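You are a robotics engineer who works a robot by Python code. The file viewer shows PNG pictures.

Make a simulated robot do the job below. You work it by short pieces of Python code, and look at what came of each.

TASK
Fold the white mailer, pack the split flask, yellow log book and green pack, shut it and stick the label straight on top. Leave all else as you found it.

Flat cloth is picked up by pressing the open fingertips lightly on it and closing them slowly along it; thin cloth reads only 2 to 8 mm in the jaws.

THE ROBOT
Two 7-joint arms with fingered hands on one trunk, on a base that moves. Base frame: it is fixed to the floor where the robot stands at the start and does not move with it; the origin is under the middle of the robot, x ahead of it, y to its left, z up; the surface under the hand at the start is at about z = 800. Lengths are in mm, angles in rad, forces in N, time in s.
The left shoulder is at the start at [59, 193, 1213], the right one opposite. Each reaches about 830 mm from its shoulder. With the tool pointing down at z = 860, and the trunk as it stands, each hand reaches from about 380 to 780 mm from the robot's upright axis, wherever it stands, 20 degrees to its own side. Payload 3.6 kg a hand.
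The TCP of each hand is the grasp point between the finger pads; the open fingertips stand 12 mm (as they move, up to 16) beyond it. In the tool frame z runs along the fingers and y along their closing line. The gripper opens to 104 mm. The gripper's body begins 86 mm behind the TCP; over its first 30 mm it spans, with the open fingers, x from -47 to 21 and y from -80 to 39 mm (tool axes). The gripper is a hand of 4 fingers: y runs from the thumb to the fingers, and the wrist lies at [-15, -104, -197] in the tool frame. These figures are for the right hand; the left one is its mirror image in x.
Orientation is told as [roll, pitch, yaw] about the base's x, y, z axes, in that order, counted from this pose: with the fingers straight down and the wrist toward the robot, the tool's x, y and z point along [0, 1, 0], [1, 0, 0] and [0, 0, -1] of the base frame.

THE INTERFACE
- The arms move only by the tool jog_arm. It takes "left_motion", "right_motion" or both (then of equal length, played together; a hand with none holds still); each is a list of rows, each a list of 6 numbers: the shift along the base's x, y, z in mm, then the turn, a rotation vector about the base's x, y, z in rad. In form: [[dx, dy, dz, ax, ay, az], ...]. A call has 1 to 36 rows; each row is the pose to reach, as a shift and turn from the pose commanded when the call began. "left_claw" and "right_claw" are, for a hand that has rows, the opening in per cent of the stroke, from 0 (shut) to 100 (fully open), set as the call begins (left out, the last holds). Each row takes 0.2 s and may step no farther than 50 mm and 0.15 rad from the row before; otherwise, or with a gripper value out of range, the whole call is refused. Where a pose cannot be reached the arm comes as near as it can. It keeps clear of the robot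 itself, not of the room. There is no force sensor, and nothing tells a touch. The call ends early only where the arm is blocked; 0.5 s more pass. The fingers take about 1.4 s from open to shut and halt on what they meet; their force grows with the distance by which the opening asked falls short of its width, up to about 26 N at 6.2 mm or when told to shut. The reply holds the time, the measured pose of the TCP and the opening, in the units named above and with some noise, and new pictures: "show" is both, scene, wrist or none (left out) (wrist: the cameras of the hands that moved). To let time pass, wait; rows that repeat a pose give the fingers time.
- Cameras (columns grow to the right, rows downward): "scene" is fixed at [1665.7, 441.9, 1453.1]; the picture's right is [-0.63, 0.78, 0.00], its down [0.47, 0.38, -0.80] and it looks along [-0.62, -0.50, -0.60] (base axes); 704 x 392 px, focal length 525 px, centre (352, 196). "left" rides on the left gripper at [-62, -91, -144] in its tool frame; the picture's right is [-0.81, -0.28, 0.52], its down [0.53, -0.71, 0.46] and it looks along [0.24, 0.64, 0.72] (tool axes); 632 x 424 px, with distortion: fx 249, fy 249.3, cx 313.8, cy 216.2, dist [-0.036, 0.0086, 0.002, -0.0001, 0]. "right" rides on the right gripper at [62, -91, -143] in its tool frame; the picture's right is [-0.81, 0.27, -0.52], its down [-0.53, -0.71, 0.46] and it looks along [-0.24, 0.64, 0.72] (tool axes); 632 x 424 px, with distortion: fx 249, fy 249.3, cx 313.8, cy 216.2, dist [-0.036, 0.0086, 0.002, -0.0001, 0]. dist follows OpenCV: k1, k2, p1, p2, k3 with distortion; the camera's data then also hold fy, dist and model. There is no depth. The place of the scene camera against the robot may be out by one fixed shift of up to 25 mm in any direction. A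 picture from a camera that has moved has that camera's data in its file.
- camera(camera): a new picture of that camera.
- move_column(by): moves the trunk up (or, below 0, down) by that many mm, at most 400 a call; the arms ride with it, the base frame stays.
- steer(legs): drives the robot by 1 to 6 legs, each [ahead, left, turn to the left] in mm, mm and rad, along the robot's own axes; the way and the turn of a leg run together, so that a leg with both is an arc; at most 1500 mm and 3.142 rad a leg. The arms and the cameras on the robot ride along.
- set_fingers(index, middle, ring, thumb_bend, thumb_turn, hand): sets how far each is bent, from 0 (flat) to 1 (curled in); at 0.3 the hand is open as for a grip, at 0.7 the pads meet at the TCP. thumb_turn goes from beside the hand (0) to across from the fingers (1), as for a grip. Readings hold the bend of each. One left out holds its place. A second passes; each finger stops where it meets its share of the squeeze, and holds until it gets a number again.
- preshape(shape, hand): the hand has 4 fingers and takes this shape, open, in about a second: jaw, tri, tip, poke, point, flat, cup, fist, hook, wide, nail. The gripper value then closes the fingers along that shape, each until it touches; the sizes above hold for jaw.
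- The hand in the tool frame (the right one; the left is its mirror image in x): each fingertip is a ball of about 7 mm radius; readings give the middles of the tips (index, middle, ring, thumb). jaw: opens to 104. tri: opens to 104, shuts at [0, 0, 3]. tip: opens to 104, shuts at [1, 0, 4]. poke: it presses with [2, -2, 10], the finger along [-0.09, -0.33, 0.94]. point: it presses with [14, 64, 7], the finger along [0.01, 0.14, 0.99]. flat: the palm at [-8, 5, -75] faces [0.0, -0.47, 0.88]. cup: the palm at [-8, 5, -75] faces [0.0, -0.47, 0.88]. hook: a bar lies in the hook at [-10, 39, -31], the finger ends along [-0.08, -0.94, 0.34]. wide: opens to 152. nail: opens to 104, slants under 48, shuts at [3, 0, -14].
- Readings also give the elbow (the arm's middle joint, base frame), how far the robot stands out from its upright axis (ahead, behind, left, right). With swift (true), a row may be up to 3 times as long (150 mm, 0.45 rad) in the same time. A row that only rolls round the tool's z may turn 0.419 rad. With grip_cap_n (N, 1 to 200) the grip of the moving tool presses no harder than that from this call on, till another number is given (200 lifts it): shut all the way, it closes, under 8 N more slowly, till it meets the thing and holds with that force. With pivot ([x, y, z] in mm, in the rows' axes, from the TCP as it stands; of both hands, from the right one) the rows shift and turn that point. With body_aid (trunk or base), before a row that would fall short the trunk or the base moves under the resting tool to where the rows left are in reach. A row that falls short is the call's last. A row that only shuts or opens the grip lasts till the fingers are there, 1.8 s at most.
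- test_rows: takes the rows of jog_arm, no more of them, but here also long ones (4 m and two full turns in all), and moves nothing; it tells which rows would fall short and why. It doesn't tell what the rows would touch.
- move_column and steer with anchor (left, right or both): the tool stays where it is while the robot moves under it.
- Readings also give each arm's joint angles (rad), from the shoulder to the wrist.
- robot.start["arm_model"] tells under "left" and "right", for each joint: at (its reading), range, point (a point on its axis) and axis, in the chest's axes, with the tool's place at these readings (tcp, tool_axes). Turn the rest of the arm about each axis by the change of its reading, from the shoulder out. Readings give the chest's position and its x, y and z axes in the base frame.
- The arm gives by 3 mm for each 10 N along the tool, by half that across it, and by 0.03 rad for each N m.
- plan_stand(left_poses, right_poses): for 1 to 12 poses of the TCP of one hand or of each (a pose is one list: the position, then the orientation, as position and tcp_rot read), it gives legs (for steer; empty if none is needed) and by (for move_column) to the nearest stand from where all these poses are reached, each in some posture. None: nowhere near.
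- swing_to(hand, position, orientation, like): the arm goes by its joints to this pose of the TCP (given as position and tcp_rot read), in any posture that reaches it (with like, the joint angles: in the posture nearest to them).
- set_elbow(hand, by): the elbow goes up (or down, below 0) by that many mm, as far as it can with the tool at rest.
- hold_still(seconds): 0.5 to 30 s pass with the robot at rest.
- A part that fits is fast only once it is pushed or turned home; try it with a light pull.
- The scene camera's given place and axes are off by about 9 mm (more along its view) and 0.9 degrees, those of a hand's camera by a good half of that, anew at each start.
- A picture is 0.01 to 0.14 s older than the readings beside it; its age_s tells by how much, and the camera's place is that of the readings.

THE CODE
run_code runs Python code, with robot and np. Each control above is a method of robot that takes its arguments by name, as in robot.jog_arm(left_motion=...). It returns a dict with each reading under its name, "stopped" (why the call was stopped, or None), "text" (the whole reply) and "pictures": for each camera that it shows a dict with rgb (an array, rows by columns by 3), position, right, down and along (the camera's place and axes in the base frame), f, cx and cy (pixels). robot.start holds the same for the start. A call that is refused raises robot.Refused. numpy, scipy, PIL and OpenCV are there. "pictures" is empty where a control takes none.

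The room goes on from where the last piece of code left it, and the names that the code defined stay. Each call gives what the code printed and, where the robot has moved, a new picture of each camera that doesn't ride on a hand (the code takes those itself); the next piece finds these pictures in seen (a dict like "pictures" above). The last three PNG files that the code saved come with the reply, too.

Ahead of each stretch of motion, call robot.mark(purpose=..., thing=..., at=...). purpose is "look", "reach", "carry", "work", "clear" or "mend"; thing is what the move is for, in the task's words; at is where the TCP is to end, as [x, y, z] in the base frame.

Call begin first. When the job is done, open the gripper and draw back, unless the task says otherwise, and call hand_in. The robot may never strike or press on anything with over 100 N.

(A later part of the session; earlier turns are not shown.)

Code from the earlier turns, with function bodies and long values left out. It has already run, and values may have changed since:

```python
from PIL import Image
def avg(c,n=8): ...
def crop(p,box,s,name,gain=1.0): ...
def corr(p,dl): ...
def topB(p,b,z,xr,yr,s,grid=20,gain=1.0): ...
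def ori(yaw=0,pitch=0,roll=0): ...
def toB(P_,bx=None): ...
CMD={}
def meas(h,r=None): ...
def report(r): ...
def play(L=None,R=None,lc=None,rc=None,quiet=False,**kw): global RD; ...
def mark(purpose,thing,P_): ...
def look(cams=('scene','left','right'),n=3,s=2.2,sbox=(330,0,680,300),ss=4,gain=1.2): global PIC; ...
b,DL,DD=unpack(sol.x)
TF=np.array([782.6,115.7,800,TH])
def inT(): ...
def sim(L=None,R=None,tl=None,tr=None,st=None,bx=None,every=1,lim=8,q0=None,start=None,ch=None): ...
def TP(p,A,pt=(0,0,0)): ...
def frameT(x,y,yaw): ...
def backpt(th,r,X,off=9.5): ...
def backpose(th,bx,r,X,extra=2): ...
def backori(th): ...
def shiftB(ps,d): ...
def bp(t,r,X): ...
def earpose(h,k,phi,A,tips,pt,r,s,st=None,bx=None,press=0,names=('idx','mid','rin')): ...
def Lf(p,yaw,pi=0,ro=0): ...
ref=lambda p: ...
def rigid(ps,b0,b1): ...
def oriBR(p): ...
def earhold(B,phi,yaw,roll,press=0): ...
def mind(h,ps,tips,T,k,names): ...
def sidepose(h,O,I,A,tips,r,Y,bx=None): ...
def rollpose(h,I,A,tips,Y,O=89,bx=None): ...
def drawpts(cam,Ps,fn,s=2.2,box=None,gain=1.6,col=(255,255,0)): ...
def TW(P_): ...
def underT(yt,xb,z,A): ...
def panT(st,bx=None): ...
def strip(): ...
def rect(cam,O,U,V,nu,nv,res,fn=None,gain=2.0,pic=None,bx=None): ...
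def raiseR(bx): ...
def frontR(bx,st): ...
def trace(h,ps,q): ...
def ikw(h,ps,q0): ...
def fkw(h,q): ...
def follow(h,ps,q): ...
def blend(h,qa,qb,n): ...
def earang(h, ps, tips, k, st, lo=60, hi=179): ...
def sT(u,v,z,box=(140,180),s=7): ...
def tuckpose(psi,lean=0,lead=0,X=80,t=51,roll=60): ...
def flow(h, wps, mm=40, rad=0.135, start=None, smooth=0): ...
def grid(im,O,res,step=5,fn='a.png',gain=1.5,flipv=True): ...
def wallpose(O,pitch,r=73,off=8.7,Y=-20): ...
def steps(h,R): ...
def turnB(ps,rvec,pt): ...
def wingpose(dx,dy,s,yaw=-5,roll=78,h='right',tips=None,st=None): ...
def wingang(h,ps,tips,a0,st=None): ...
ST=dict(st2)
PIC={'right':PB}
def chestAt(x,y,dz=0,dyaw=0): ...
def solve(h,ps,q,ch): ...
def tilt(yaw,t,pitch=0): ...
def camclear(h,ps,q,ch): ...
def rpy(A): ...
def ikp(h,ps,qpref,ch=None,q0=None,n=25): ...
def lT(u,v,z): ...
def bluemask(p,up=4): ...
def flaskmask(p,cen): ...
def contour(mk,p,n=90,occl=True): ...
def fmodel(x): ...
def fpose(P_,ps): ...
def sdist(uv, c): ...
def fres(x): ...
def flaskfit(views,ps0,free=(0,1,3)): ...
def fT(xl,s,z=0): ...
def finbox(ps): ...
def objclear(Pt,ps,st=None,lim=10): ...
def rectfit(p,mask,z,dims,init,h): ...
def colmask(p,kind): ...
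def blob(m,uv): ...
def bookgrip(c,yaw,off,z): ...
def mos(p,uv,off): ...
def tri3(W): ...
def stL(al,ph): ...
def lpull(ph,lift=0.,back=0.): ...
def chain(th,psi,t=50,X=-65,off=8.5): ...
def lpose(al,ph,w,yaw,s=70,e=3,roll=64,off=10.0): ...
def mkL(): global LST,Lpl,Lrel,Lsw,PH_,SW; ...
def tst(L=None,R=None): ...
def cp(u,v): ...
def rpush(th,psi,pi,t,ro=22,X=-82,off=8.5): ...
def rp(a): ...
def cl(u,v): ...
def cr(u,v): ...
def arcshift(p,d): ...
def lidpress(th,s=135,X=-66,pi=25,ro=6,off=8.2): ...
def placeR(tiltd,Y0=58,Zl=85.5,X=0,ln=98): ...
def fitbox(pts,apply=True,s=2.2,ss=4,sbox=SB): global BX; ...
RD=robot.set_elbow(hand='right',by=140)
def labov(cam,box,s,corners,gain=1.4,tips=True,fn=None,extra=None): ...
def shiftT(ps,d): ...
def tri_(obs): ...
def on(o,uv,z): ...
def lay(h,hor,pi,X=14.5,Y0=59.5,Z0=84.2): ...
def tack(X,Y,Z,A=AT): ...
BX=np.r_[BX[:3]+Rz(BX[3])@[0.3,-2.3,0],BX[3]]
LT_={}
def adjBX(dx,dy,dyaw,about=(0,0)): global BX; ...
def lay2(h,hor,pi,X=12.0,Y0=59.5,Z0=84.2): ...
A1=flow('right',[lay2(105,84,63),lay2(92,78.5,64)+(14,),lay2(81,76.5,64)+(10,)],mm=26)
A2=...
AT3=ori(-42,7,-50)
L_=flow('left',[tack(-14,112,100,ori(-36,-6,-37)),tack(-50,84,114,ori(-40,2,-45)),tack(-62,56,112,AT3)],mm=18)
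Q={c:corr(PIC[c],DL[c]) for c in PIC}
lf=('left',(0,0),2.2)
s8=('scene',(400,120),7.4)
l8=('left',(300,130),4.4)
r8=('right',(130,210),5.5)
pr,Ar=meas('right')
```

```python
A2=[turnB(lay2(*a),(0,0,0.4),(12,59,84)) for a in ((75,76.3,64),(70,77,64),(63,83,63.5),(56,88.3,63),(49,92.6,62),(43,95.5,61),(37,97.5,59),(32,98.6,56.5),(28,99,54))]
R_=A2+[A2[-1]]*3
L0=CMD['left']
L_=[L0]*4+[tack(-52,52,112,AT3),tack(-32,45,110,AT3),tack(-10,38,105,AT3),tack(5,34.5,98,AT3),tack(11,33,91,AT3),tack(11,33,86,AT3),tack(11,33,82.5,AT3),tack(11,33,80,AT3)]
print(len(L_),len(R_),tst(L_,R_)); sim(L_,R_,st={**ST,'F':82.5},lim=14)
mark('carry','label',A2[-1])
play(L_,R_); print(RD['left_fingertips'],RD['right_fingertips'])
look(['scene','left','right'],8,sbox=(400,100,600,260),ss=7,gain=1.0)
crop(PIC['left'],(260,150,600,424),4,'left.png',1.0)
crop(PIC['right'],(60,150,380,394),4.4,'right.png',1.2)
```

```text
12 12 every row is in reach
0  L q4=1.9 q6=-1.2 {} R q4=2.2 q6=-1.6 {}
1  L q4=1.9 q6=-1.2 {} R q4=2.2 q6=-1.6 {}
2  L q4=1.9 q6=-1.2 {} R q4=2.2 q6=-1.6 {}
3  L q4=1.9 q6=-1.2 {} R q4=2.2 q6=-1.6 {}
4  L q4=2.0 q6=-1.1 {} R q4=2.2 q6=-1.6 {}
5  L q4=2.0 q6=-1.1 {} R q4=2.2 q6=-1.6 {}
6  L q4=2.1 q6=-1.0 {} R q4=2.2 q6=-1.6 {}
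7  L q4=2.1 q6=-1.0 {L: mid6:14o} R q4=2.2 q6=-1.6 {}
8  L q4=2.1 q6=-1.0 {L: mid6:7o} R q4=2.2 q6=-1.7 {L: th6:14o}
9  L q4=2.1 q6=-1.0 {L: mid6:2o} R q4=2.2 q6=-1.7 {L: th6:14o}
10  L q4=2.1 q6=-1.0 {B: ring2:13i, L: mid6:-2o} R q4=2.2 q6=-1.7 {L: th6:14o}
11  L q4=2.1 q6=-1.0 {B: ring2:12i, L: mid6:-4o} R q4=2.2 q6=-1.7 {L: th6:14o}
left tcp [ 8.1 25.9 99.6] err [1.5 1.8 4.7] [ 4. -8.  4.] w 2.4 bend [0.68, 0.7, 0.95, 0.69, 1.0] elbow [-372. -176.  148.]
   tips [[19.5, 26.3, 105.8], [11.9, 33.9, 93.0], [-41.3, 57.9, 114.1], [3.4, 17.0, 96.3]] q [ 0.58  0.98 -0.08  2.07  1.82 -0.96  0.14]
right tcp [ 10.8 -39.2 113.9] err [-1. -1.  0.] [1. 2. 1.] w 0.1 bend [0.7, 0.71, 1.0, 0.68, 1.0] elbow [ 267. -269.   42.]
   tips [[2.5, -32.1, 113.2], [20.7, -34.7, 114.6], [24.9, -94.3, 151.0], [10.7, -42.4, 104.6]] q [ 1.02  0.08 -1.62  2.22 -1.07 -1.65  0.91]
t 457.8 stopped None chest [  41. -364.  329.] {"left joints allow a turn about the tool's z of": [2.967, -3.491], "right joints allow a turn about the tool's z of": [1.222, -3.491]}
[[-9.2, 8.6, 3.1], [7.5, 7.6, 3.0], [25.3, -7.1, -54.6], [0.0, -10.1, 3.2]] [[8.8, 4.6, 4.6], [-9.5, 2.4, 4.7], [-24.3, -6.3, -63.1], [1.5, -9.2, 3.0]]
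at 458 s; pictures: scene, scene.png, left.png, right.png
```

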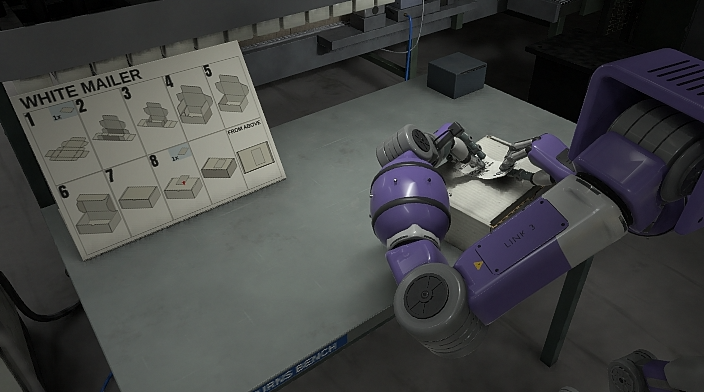

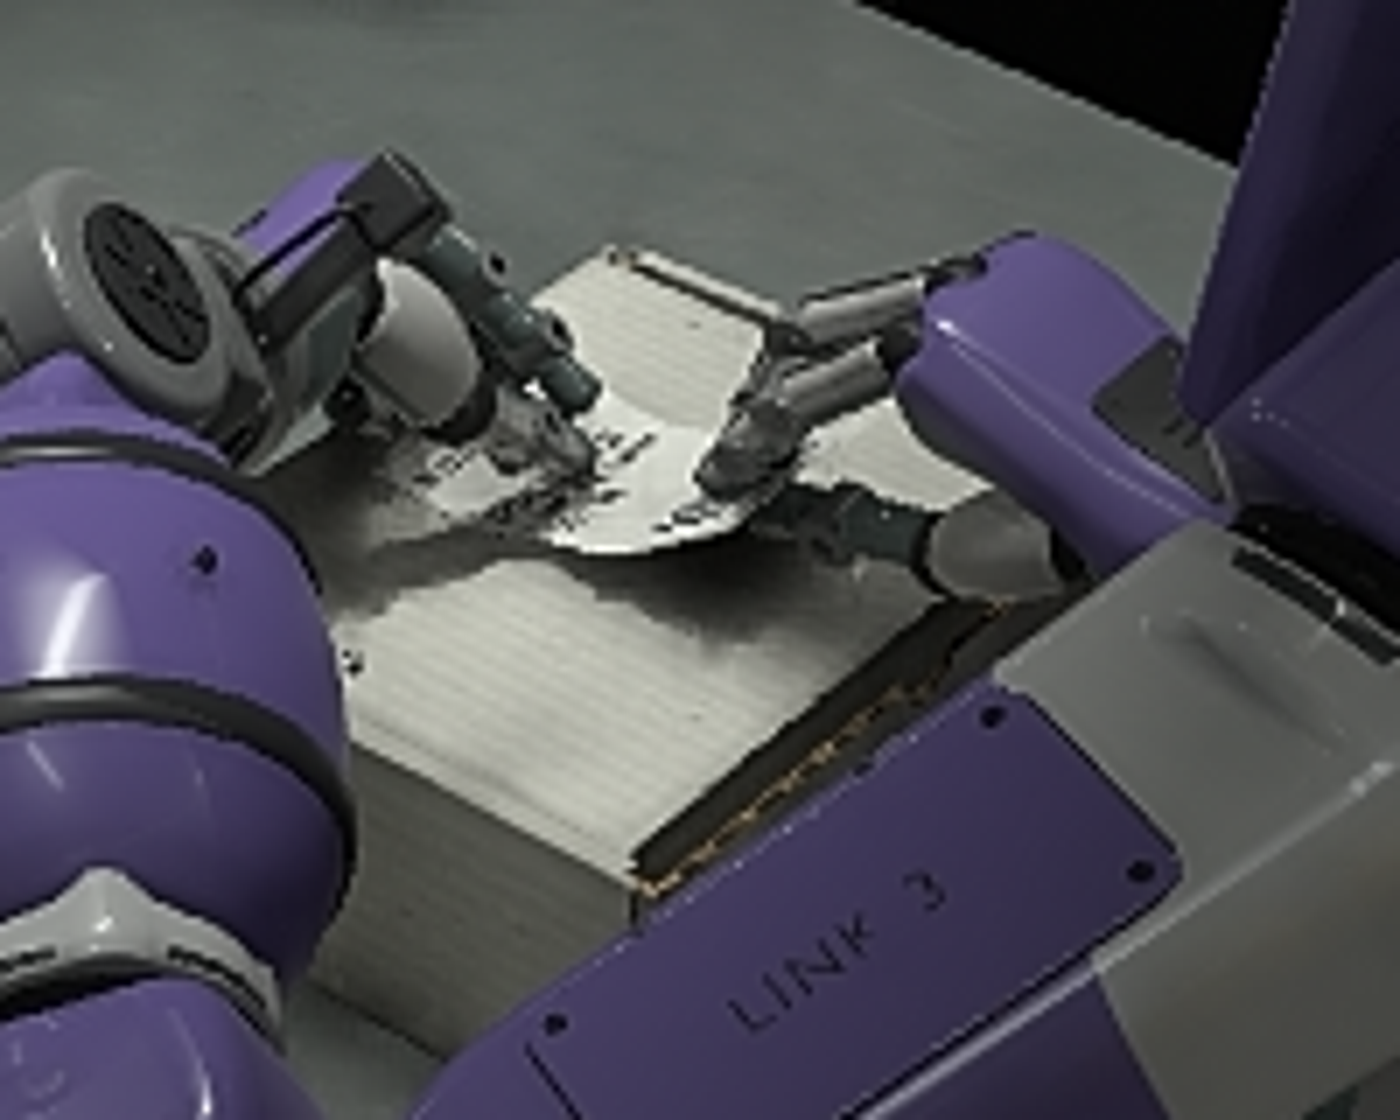

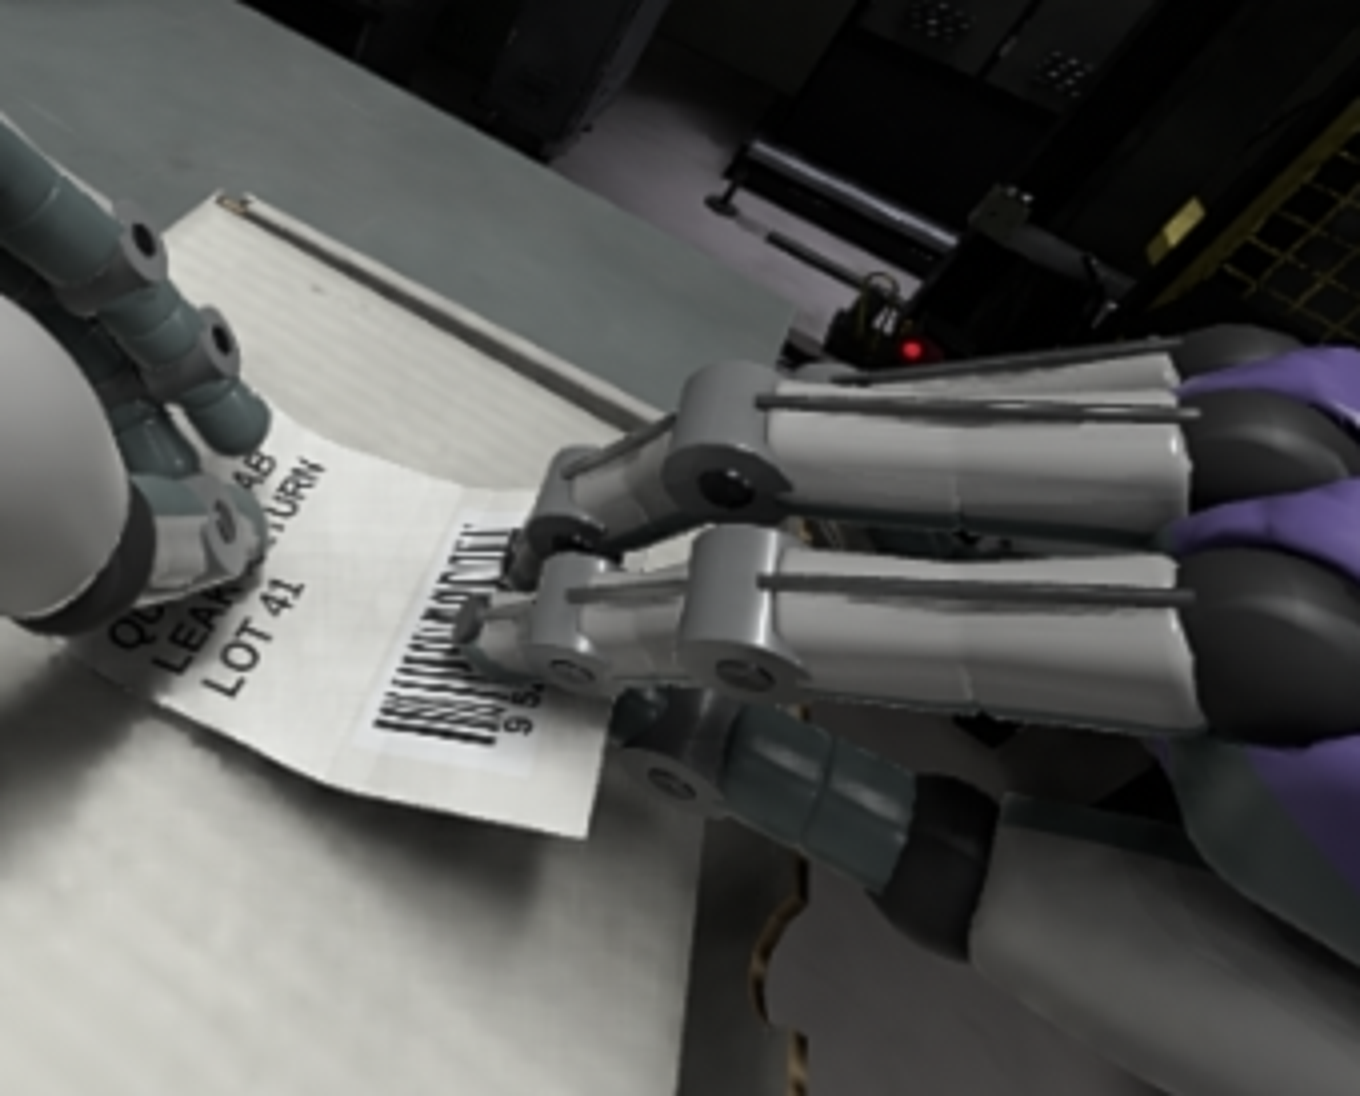

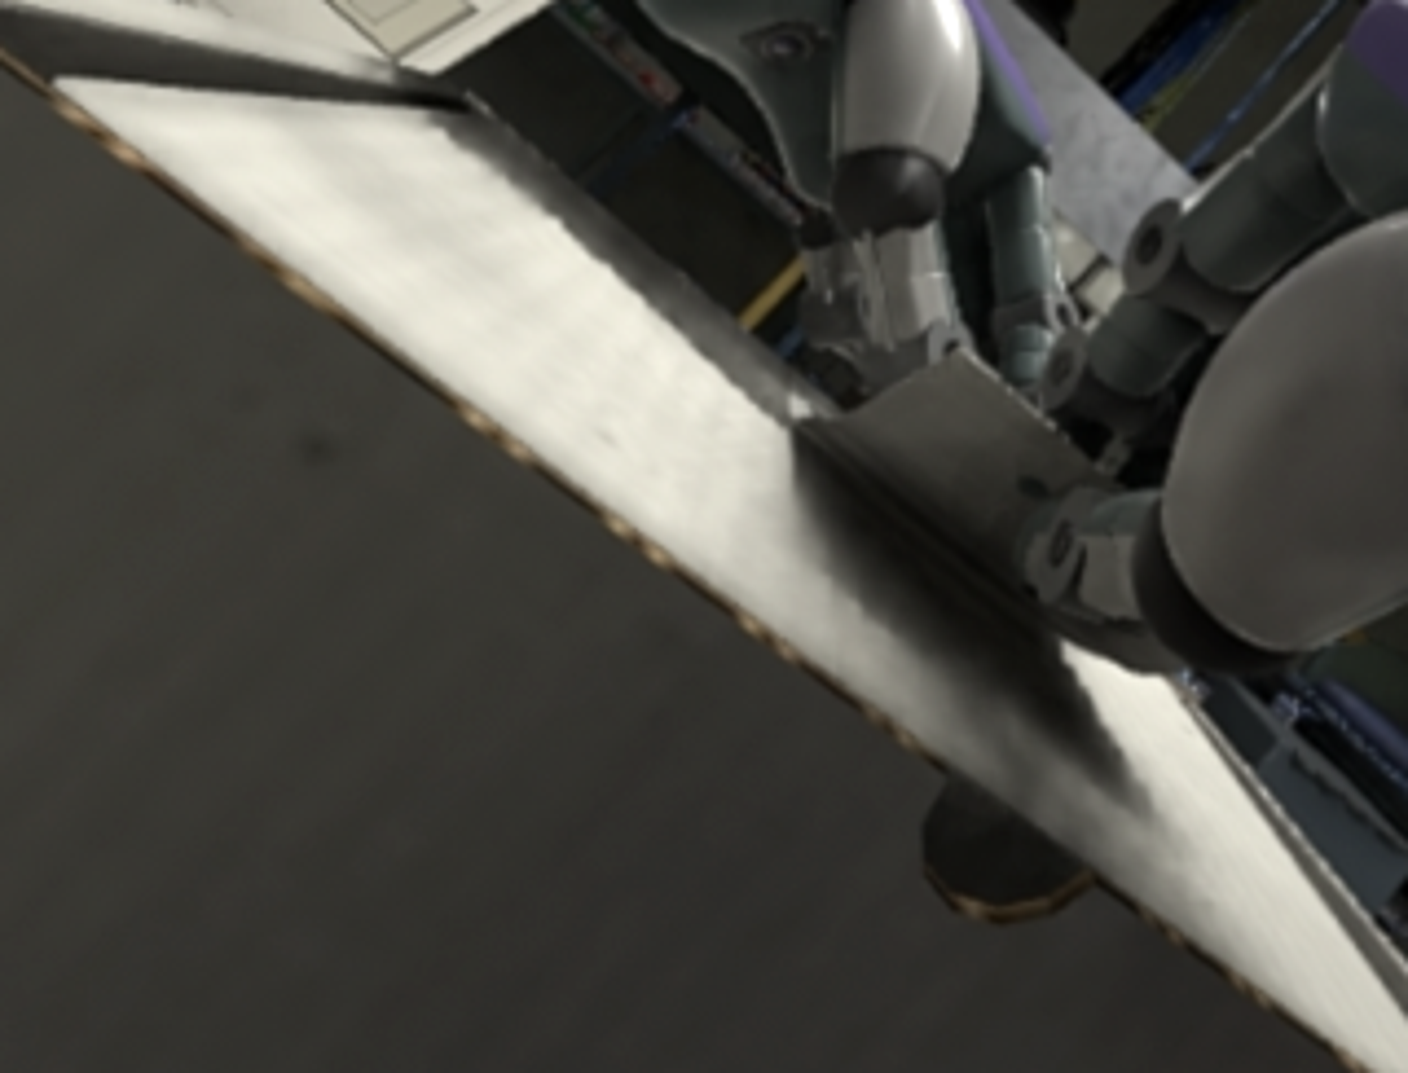

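```python
before=topB(corr(PIC['left'],DL['left']),BX,84,(-50,140),(-110,100),4.5,gain=1.0)
R0=CMD['right']; L0=CMD['left']
R_=[shiftB(R0,d) for d in ((0,-3,0.5),(0,-7.5,1),(0,-12,1.5))]
print(tst(R=R_)); mark('clear','label',shiftB(R0,(0,-40,15)))
play([shiftB(L0,(0,0,-1))],[R0],rc=14,grip_cap_n=200); print(RD['left_fingertips'],RD['right_fingertips'])
play(R=R_); print(RD['left_fingertips'],RD['right_fingertips'])
look(['scene','left','right'],8,sbox=(400,100,600,260),ss=7,gain=1.0)
after=topB(corr(PIC['left'],DL['left']),BX,84,(-50,140),(-110,100),4.5,gain=1.0)
Image.fromarray(np.hstack([before,after])).save('left.png')
crop(PIC['right'],(60,150,380,394),4.4,'right.png',1.3)
```

```text
every row is in reach
left tcp [  8.   24.9 101.1] err [1.4 0.7 7.2] [  4. -10.   5.] w 2.1 bend [0.68, 0.69, 0.95, 0.69, 1.0] elbow [-371. -178.  146.]
   tips [[19.4, 25.3, 107.3], [11.7, 33.4, 92.3], [-41.5, 56.8, 115.5], [3.3, 16.0, 97.7]] q [ 0.58  0.98 -0.07  2.07  1.82 -0.96  0.14]
right tcp [  9.9 -37.8 113.6] err [-1.8  0.4 -0.3] [4. 2. 1.] w 19.8 bend [0.65, 0.64, 0.95, 0.6, 1.0] elbow [ 269. -269.   43.]
   tips [[-0.0, -25.3, 120.2], [16.9, -26.1, 123.0], [24.9, -87.3, 145.1], [11.6, -47.5, 95.9]] q [ 1.02  0.08 -1.62  2.22 -1.07 -1.65  0.91]
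t 459.2 stopped None chest [  41. -364.  329.] {"left joints allow a turn about the tool's z of": [2.967, -3.491], "right joints allow a turn about the tool's z of": [1.222, -3.491]}
[[-9.2, 8.6, 3.1], [9.4, 7.6, 4.1], [25.3, -7.1, -54.6], [0.0, -10.1, 3.2]] [[9.5, 13.8, 4.2], [-7.6, 13.8, 4.7], [-23.8, -7.1, -55.3], [0.8, -20.0, 3.1]]
left tcp [  8.1  24.9 101.4] err [1.5 0.8 7.5] [  4. -10.   5.] w 2.1 bend [0.68, 0.69, 0.95, 0.69, 1.0] elbow [-371. -178.  146.]
   tips [[19.5, 25.3, 107.6], [11.8, 33.4, 92.6], [-41.4, 56.8, 115.8], [3.4, 16.0, 98.0]] q [ 0.58  0.98 -0.07  2.07  1.82 -0.96  0.14]
right tcp [ 10.2 -50.7 114.6] err [-1.6 -0.5 -0.8] [4. 2. 1.] w 16.2 bend [0.65, 0.64, 0.95, 0.63, 1.0] elbow [ 267. -279.   39.]
   tips [[0.2, -38.3, 121.2], [17.1, -39.1, 124.0], [25.2, -100.3, 146.1], [12.3, -57.9, 100.7]] q [ 1.    0.08 -1.65  2.24 -1.1  -1.67  0.89]
t 460.3 stopped None chest [  41. -364.  329.] {"right joints allow a turn about the tool's z of": [1.222, -3.491]}
[[-9.2, 8.6, 3.1], [9.4, 7.6, 4.1], [25.3, -7.1, -54.6], [0.0, -10.1, 3.2]] [[9.5, 13.8, 4.2], [-7.6, 13.8, 4.7], [-23.8, -7.1, -55.3], [-0.1, -15.5, 3.0]]
at 460 s; pictures: scene, scene.png, left.png, right.png
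```

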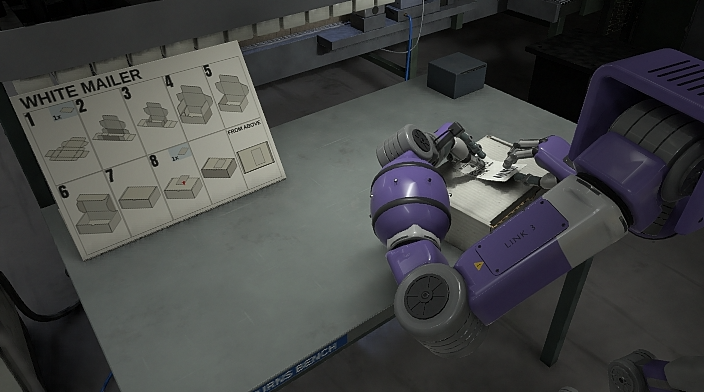

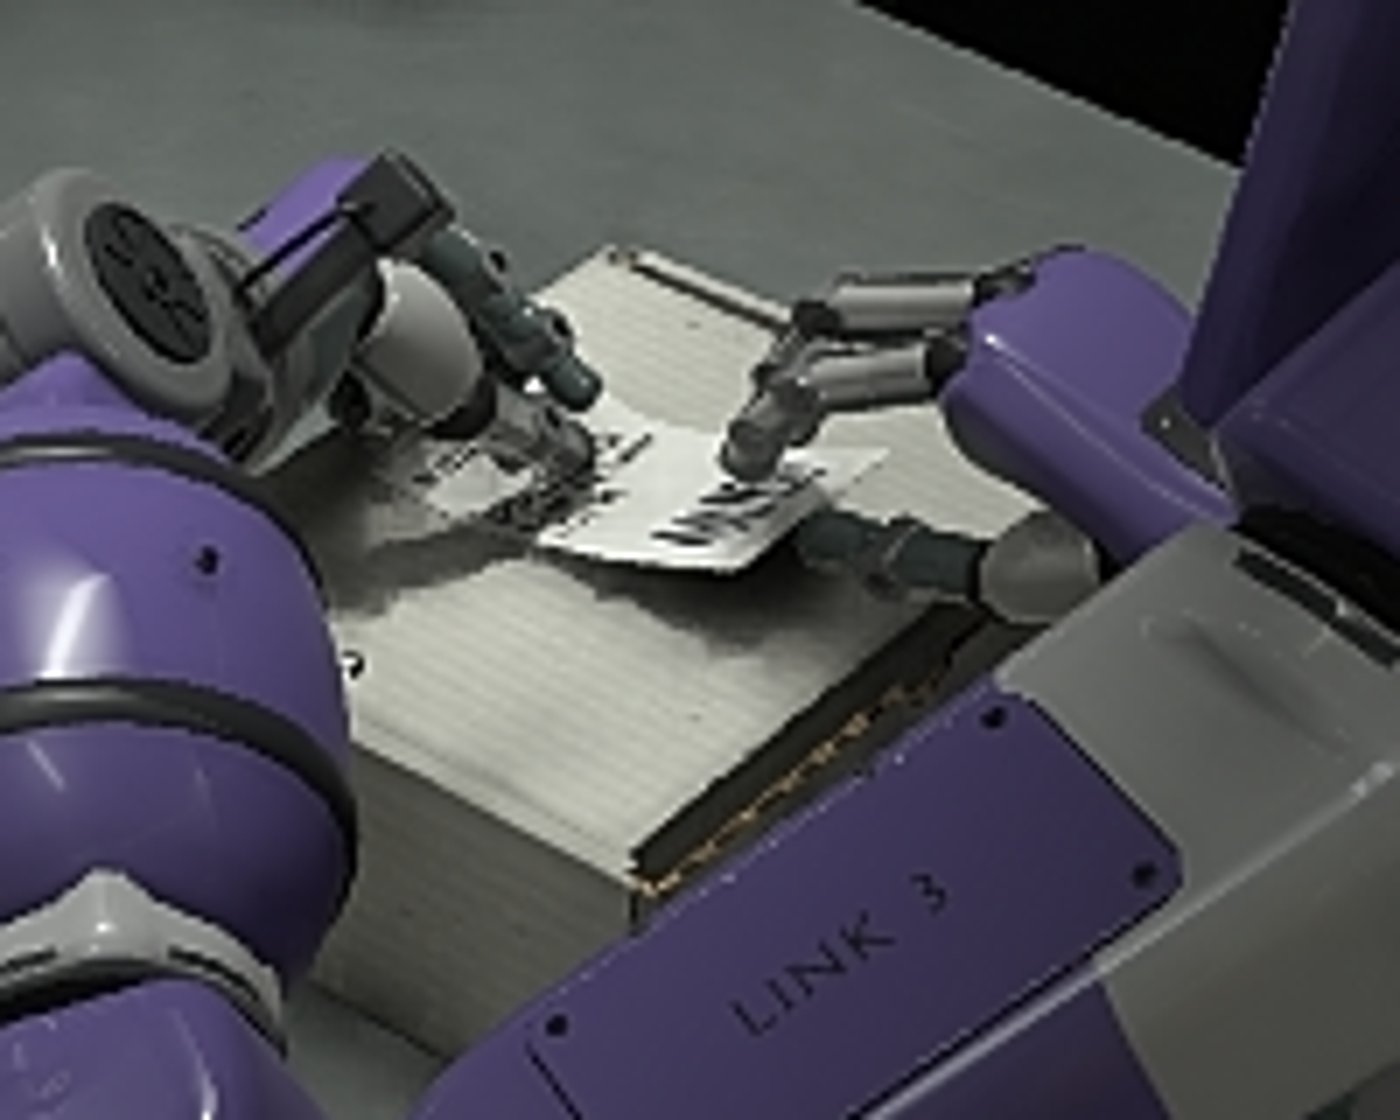

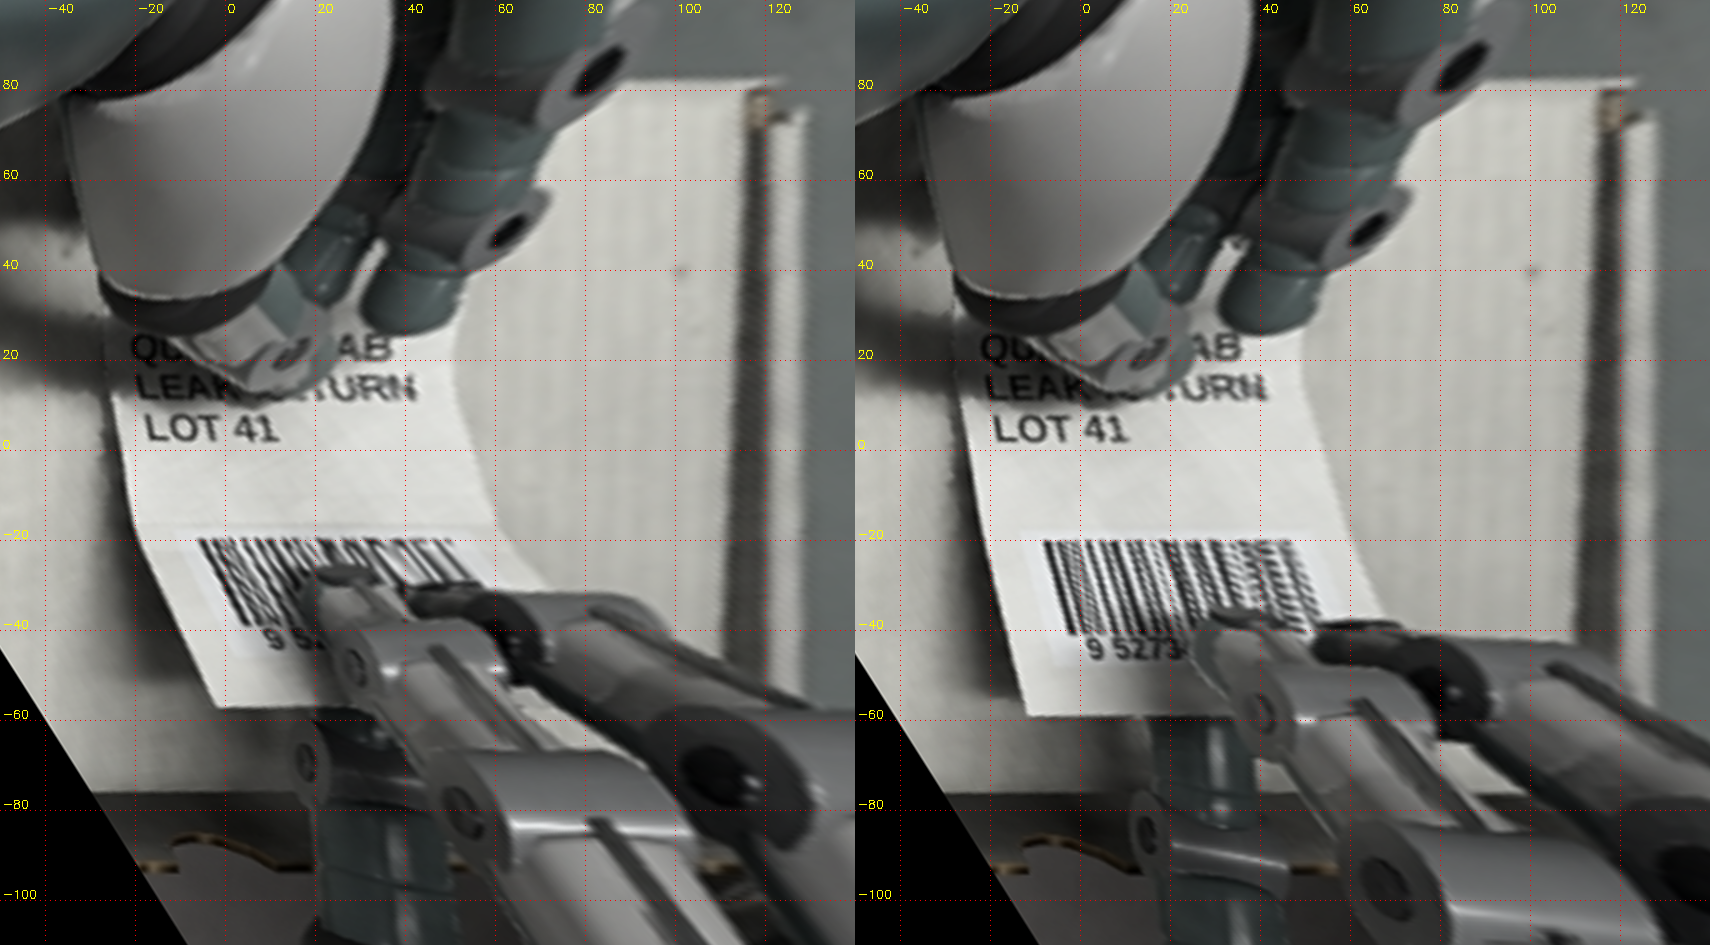

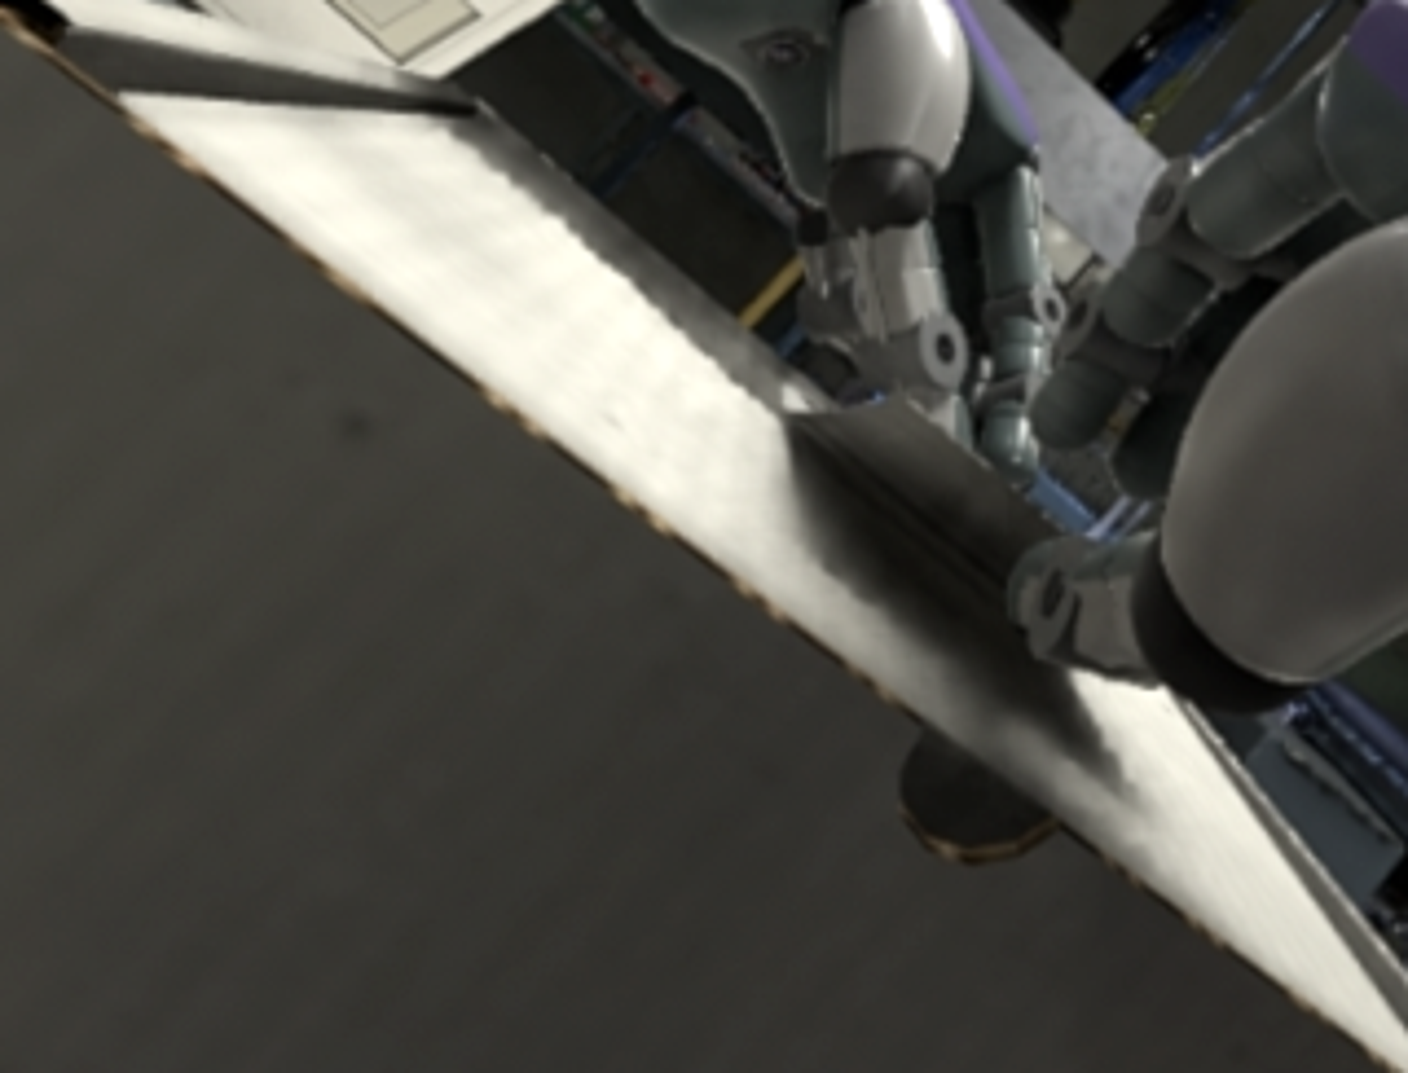

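```python
R0=CMD['right']
R_=[shiftB(R0,d) for d in ((0,-5,0.5),(0,-11,1.5),(0,-18,3))]
print(tst(R=R_)); sim(R=R_,st={**ST,'F':82.5},lim=14)
play(R=R_); print(RD['right_fingertips'])
look(['scene','left','right'],8,sbox=(400,100,600,260),ss=7,gain=1.0)
after=topB(corr(PIC['left'],DL['left']),BX,83,(-50,140),(-110,100),4.5,gain=1.0)
Image.fromarray(after).save('left.png')
crop(PIC['right'],(60,150,380,394),4.4,'right.png',1.3)
```

```text
every row is in reach
0  R q4=2.3 q6=-1.7 {F: th4:12i, L: th6:11o, T: th4:12o}
1  R q4=2.3 q6=-1.7 {F: th4:11i, L: th6:12o}
2  R q4=2.3 q6=-1.7 {F: th4:12i, L: th6:14o}
left tcp [  7.8  25.1 101. ] err [1.2 0.9 7.1] [  4. -10.   5.] w 1.9 bend [0.68, 0.69, 0.95, 0.69, 1.0] elbow [-373. -177.  147.]
   tips [[19.2, 25.5, 107.2], [11.5, 33.6, 92.2], [-41.7, 57.0, 115.4], [3.1, 16.2, 97.6]] q [ 0.58  0.98 -0.07  2.07  1.82 -0.96  0.14]
right tcp [  9.7 -68.4 117.9] err [-2.  -0.2 -0.5] [2. 2. 2.] w 16.2 bend [0.65, 0.64, 0.95, 0.63, 1.0] elbow [ 261. -294.   30.]
   tips [[-0.2, -55.9, 124.5], [16.6, -56.7, 127.2], [24.8, -117.8, 149.5], [11.8, -75.6, 104.0]] q [ 0.93  0.08 -1.65  2.27 -1.17 -1.65  0.84]
t 461.4 stopped None chest [  41. -364.  330.] {"right joints allow a turn about the tool's z of": [1.222, -0.873]}
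[[9.5, 13.8, 4.2], [-7.6, 13.8, 4.7], [-23.8, -7.1, -55.3], [-0.1, -15.5, 3.0]]
at 461 s; pictures: scene, scene.png, left.png, right.png
```

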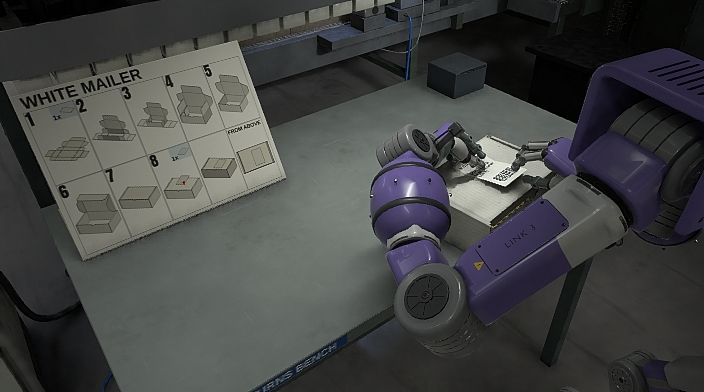

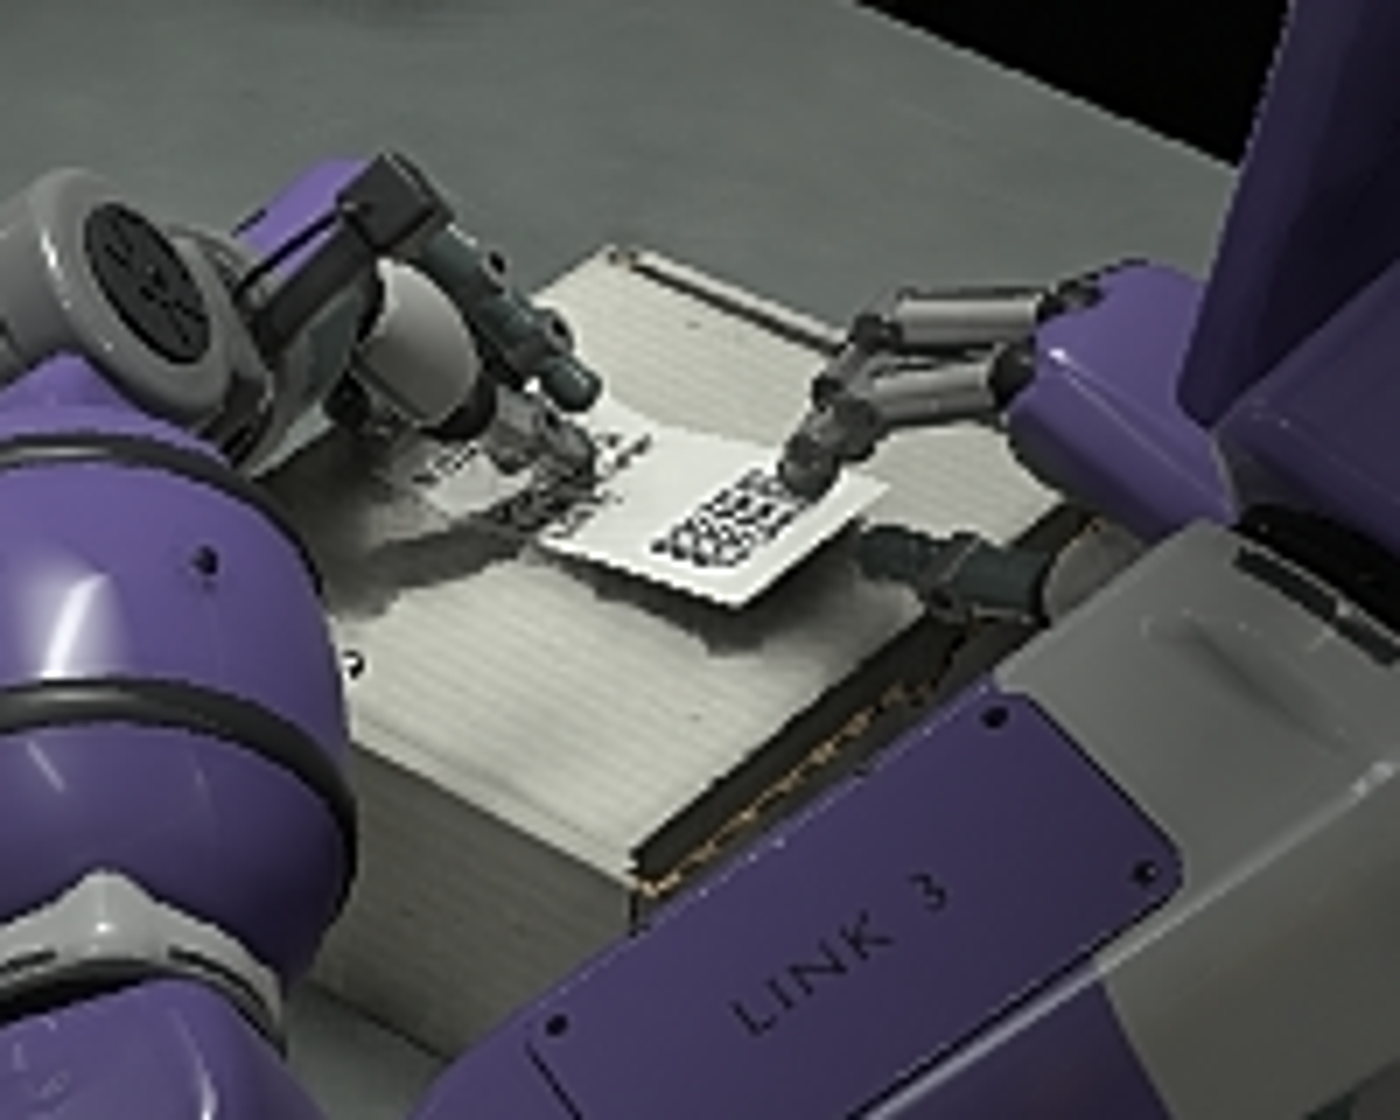

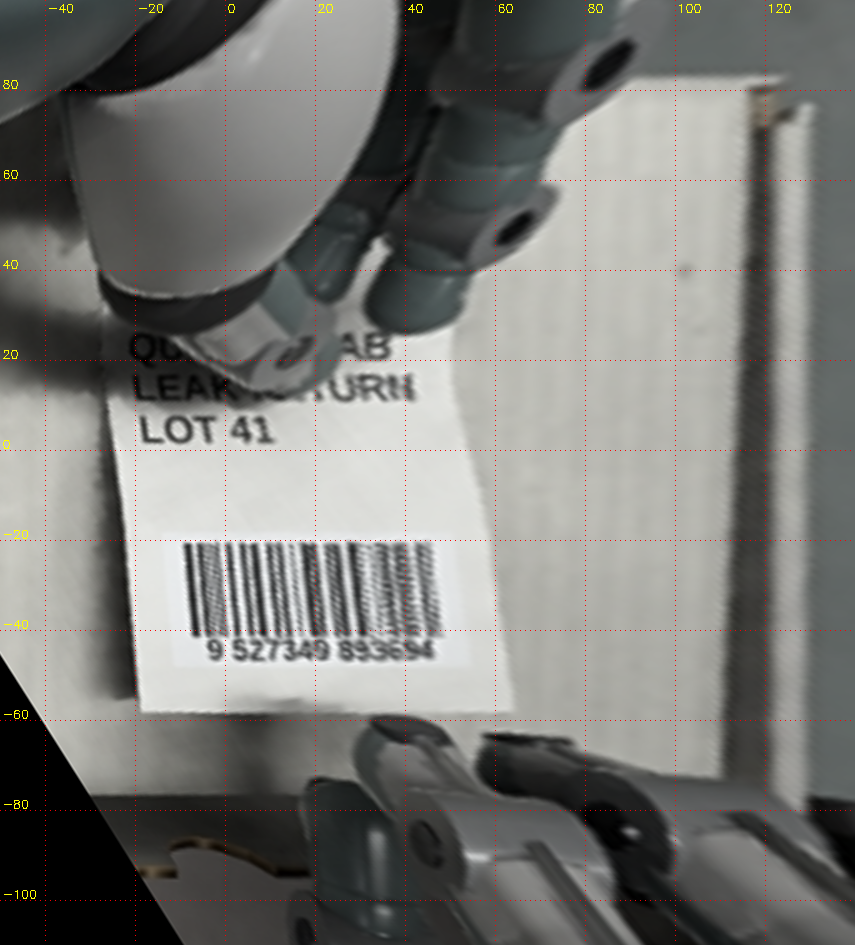

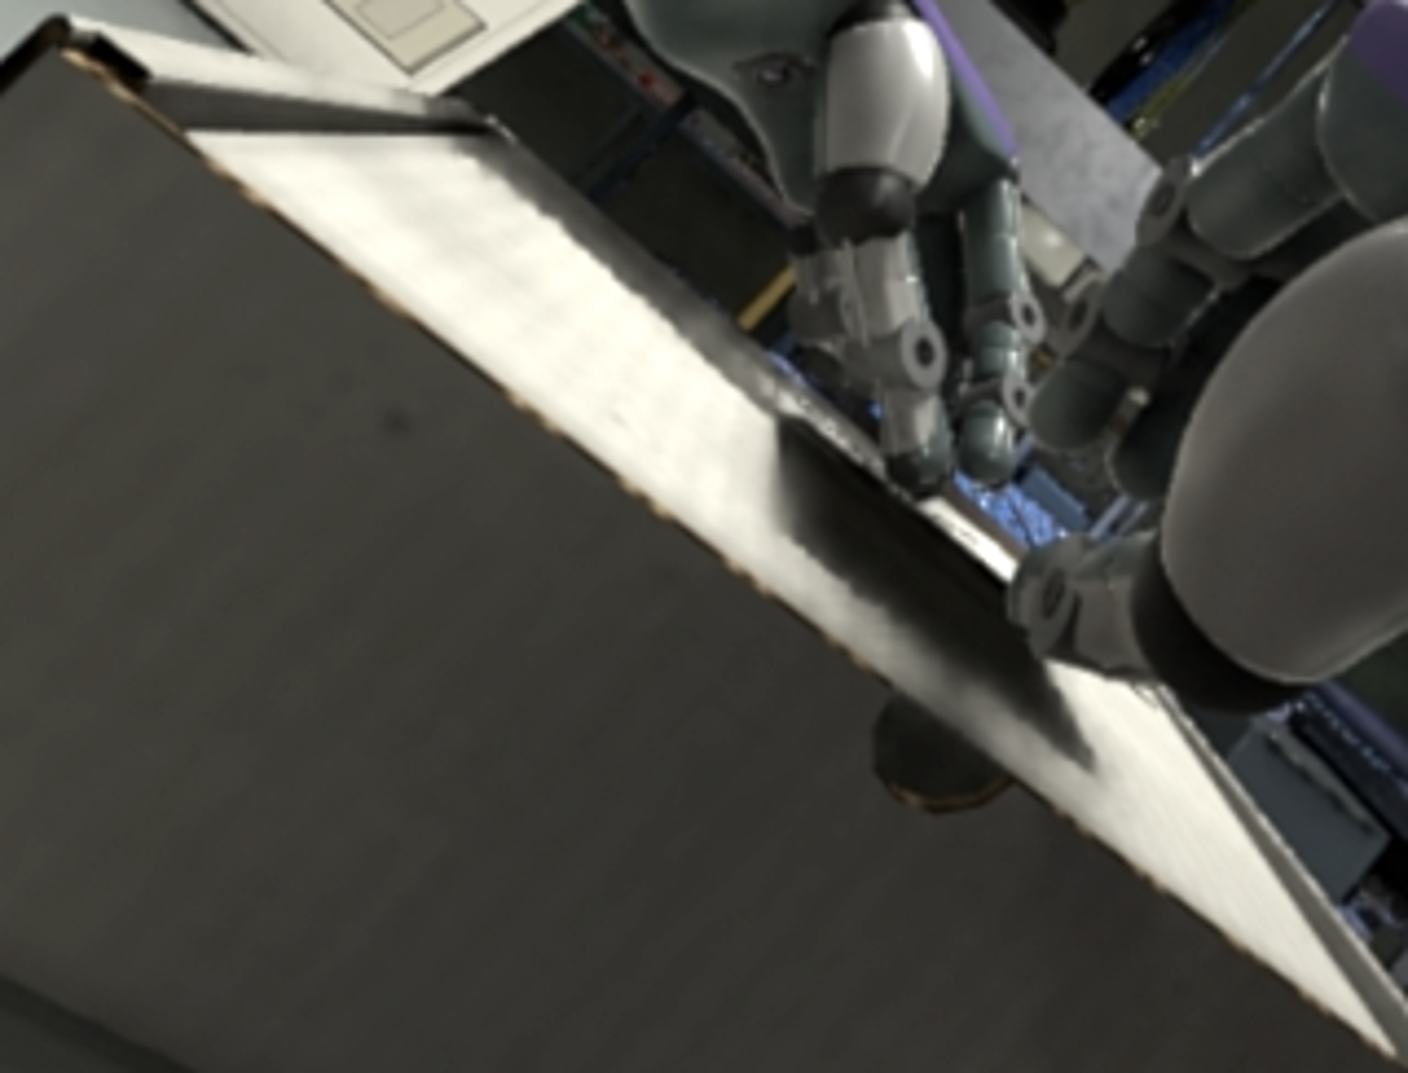

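```python
report(RD)
print({h:toB(CMD[h][0]).round(1) for h in CMD}, toB(BX[:3],TF).round(1), np.degrees(BX[3]-TF[3]).round(1))
look(['scene','left','right'],6,sbox=(400,100,600,260),ss=7,gain=1.1)
```

```text
left tcp [  7.8  25.1 101. ] err [1.2 0.9 7.1] [  4. -10.   5.] w 1.9 bend [0.68, 0.69, 0.95, 0.69, 1.0] elbow [-373. -177.  147.]
   tips [[19.2, 25.5, 107.2], [11.5, 33.6, 92.2], [-41.7, 57.0, 115.4], [3.1, 16.2, 97.6]] q [ 0.58  0.98 -0.07  2.07  1.82 -0.96  0.14]
right tcp [  9.7 -68.4 117.9] err [-2.  -0.2 -0.5] [2. 2. 2.] w 16.2 bend [0.65, 0.64, 0.95, 0.63, 1.0] elbow [ 261. -294.   30.]
   tips [[-0.2, -55.9, 124.5], [16.6, -56.7, 127.2], [24.8, -117.8, 149.5], [11.8, -75.6, 104.0]] q [ 0.93  0.08 -1.65  2.27 -1.17 -1.65  0.84]
t 461.4 stopped None chest [  41. -364.  330.] {"right joints allow a turn about the tool's z of": [1.222, -0.873]}
{'left': array([ 6.6, 24.2, 93.9]), 'right': array([ 11.8, -68.2, 118.4])} [-101.9  -27.     0. ] 7.8
at 461 s; pictures: scene.png, left.png, right.png
```

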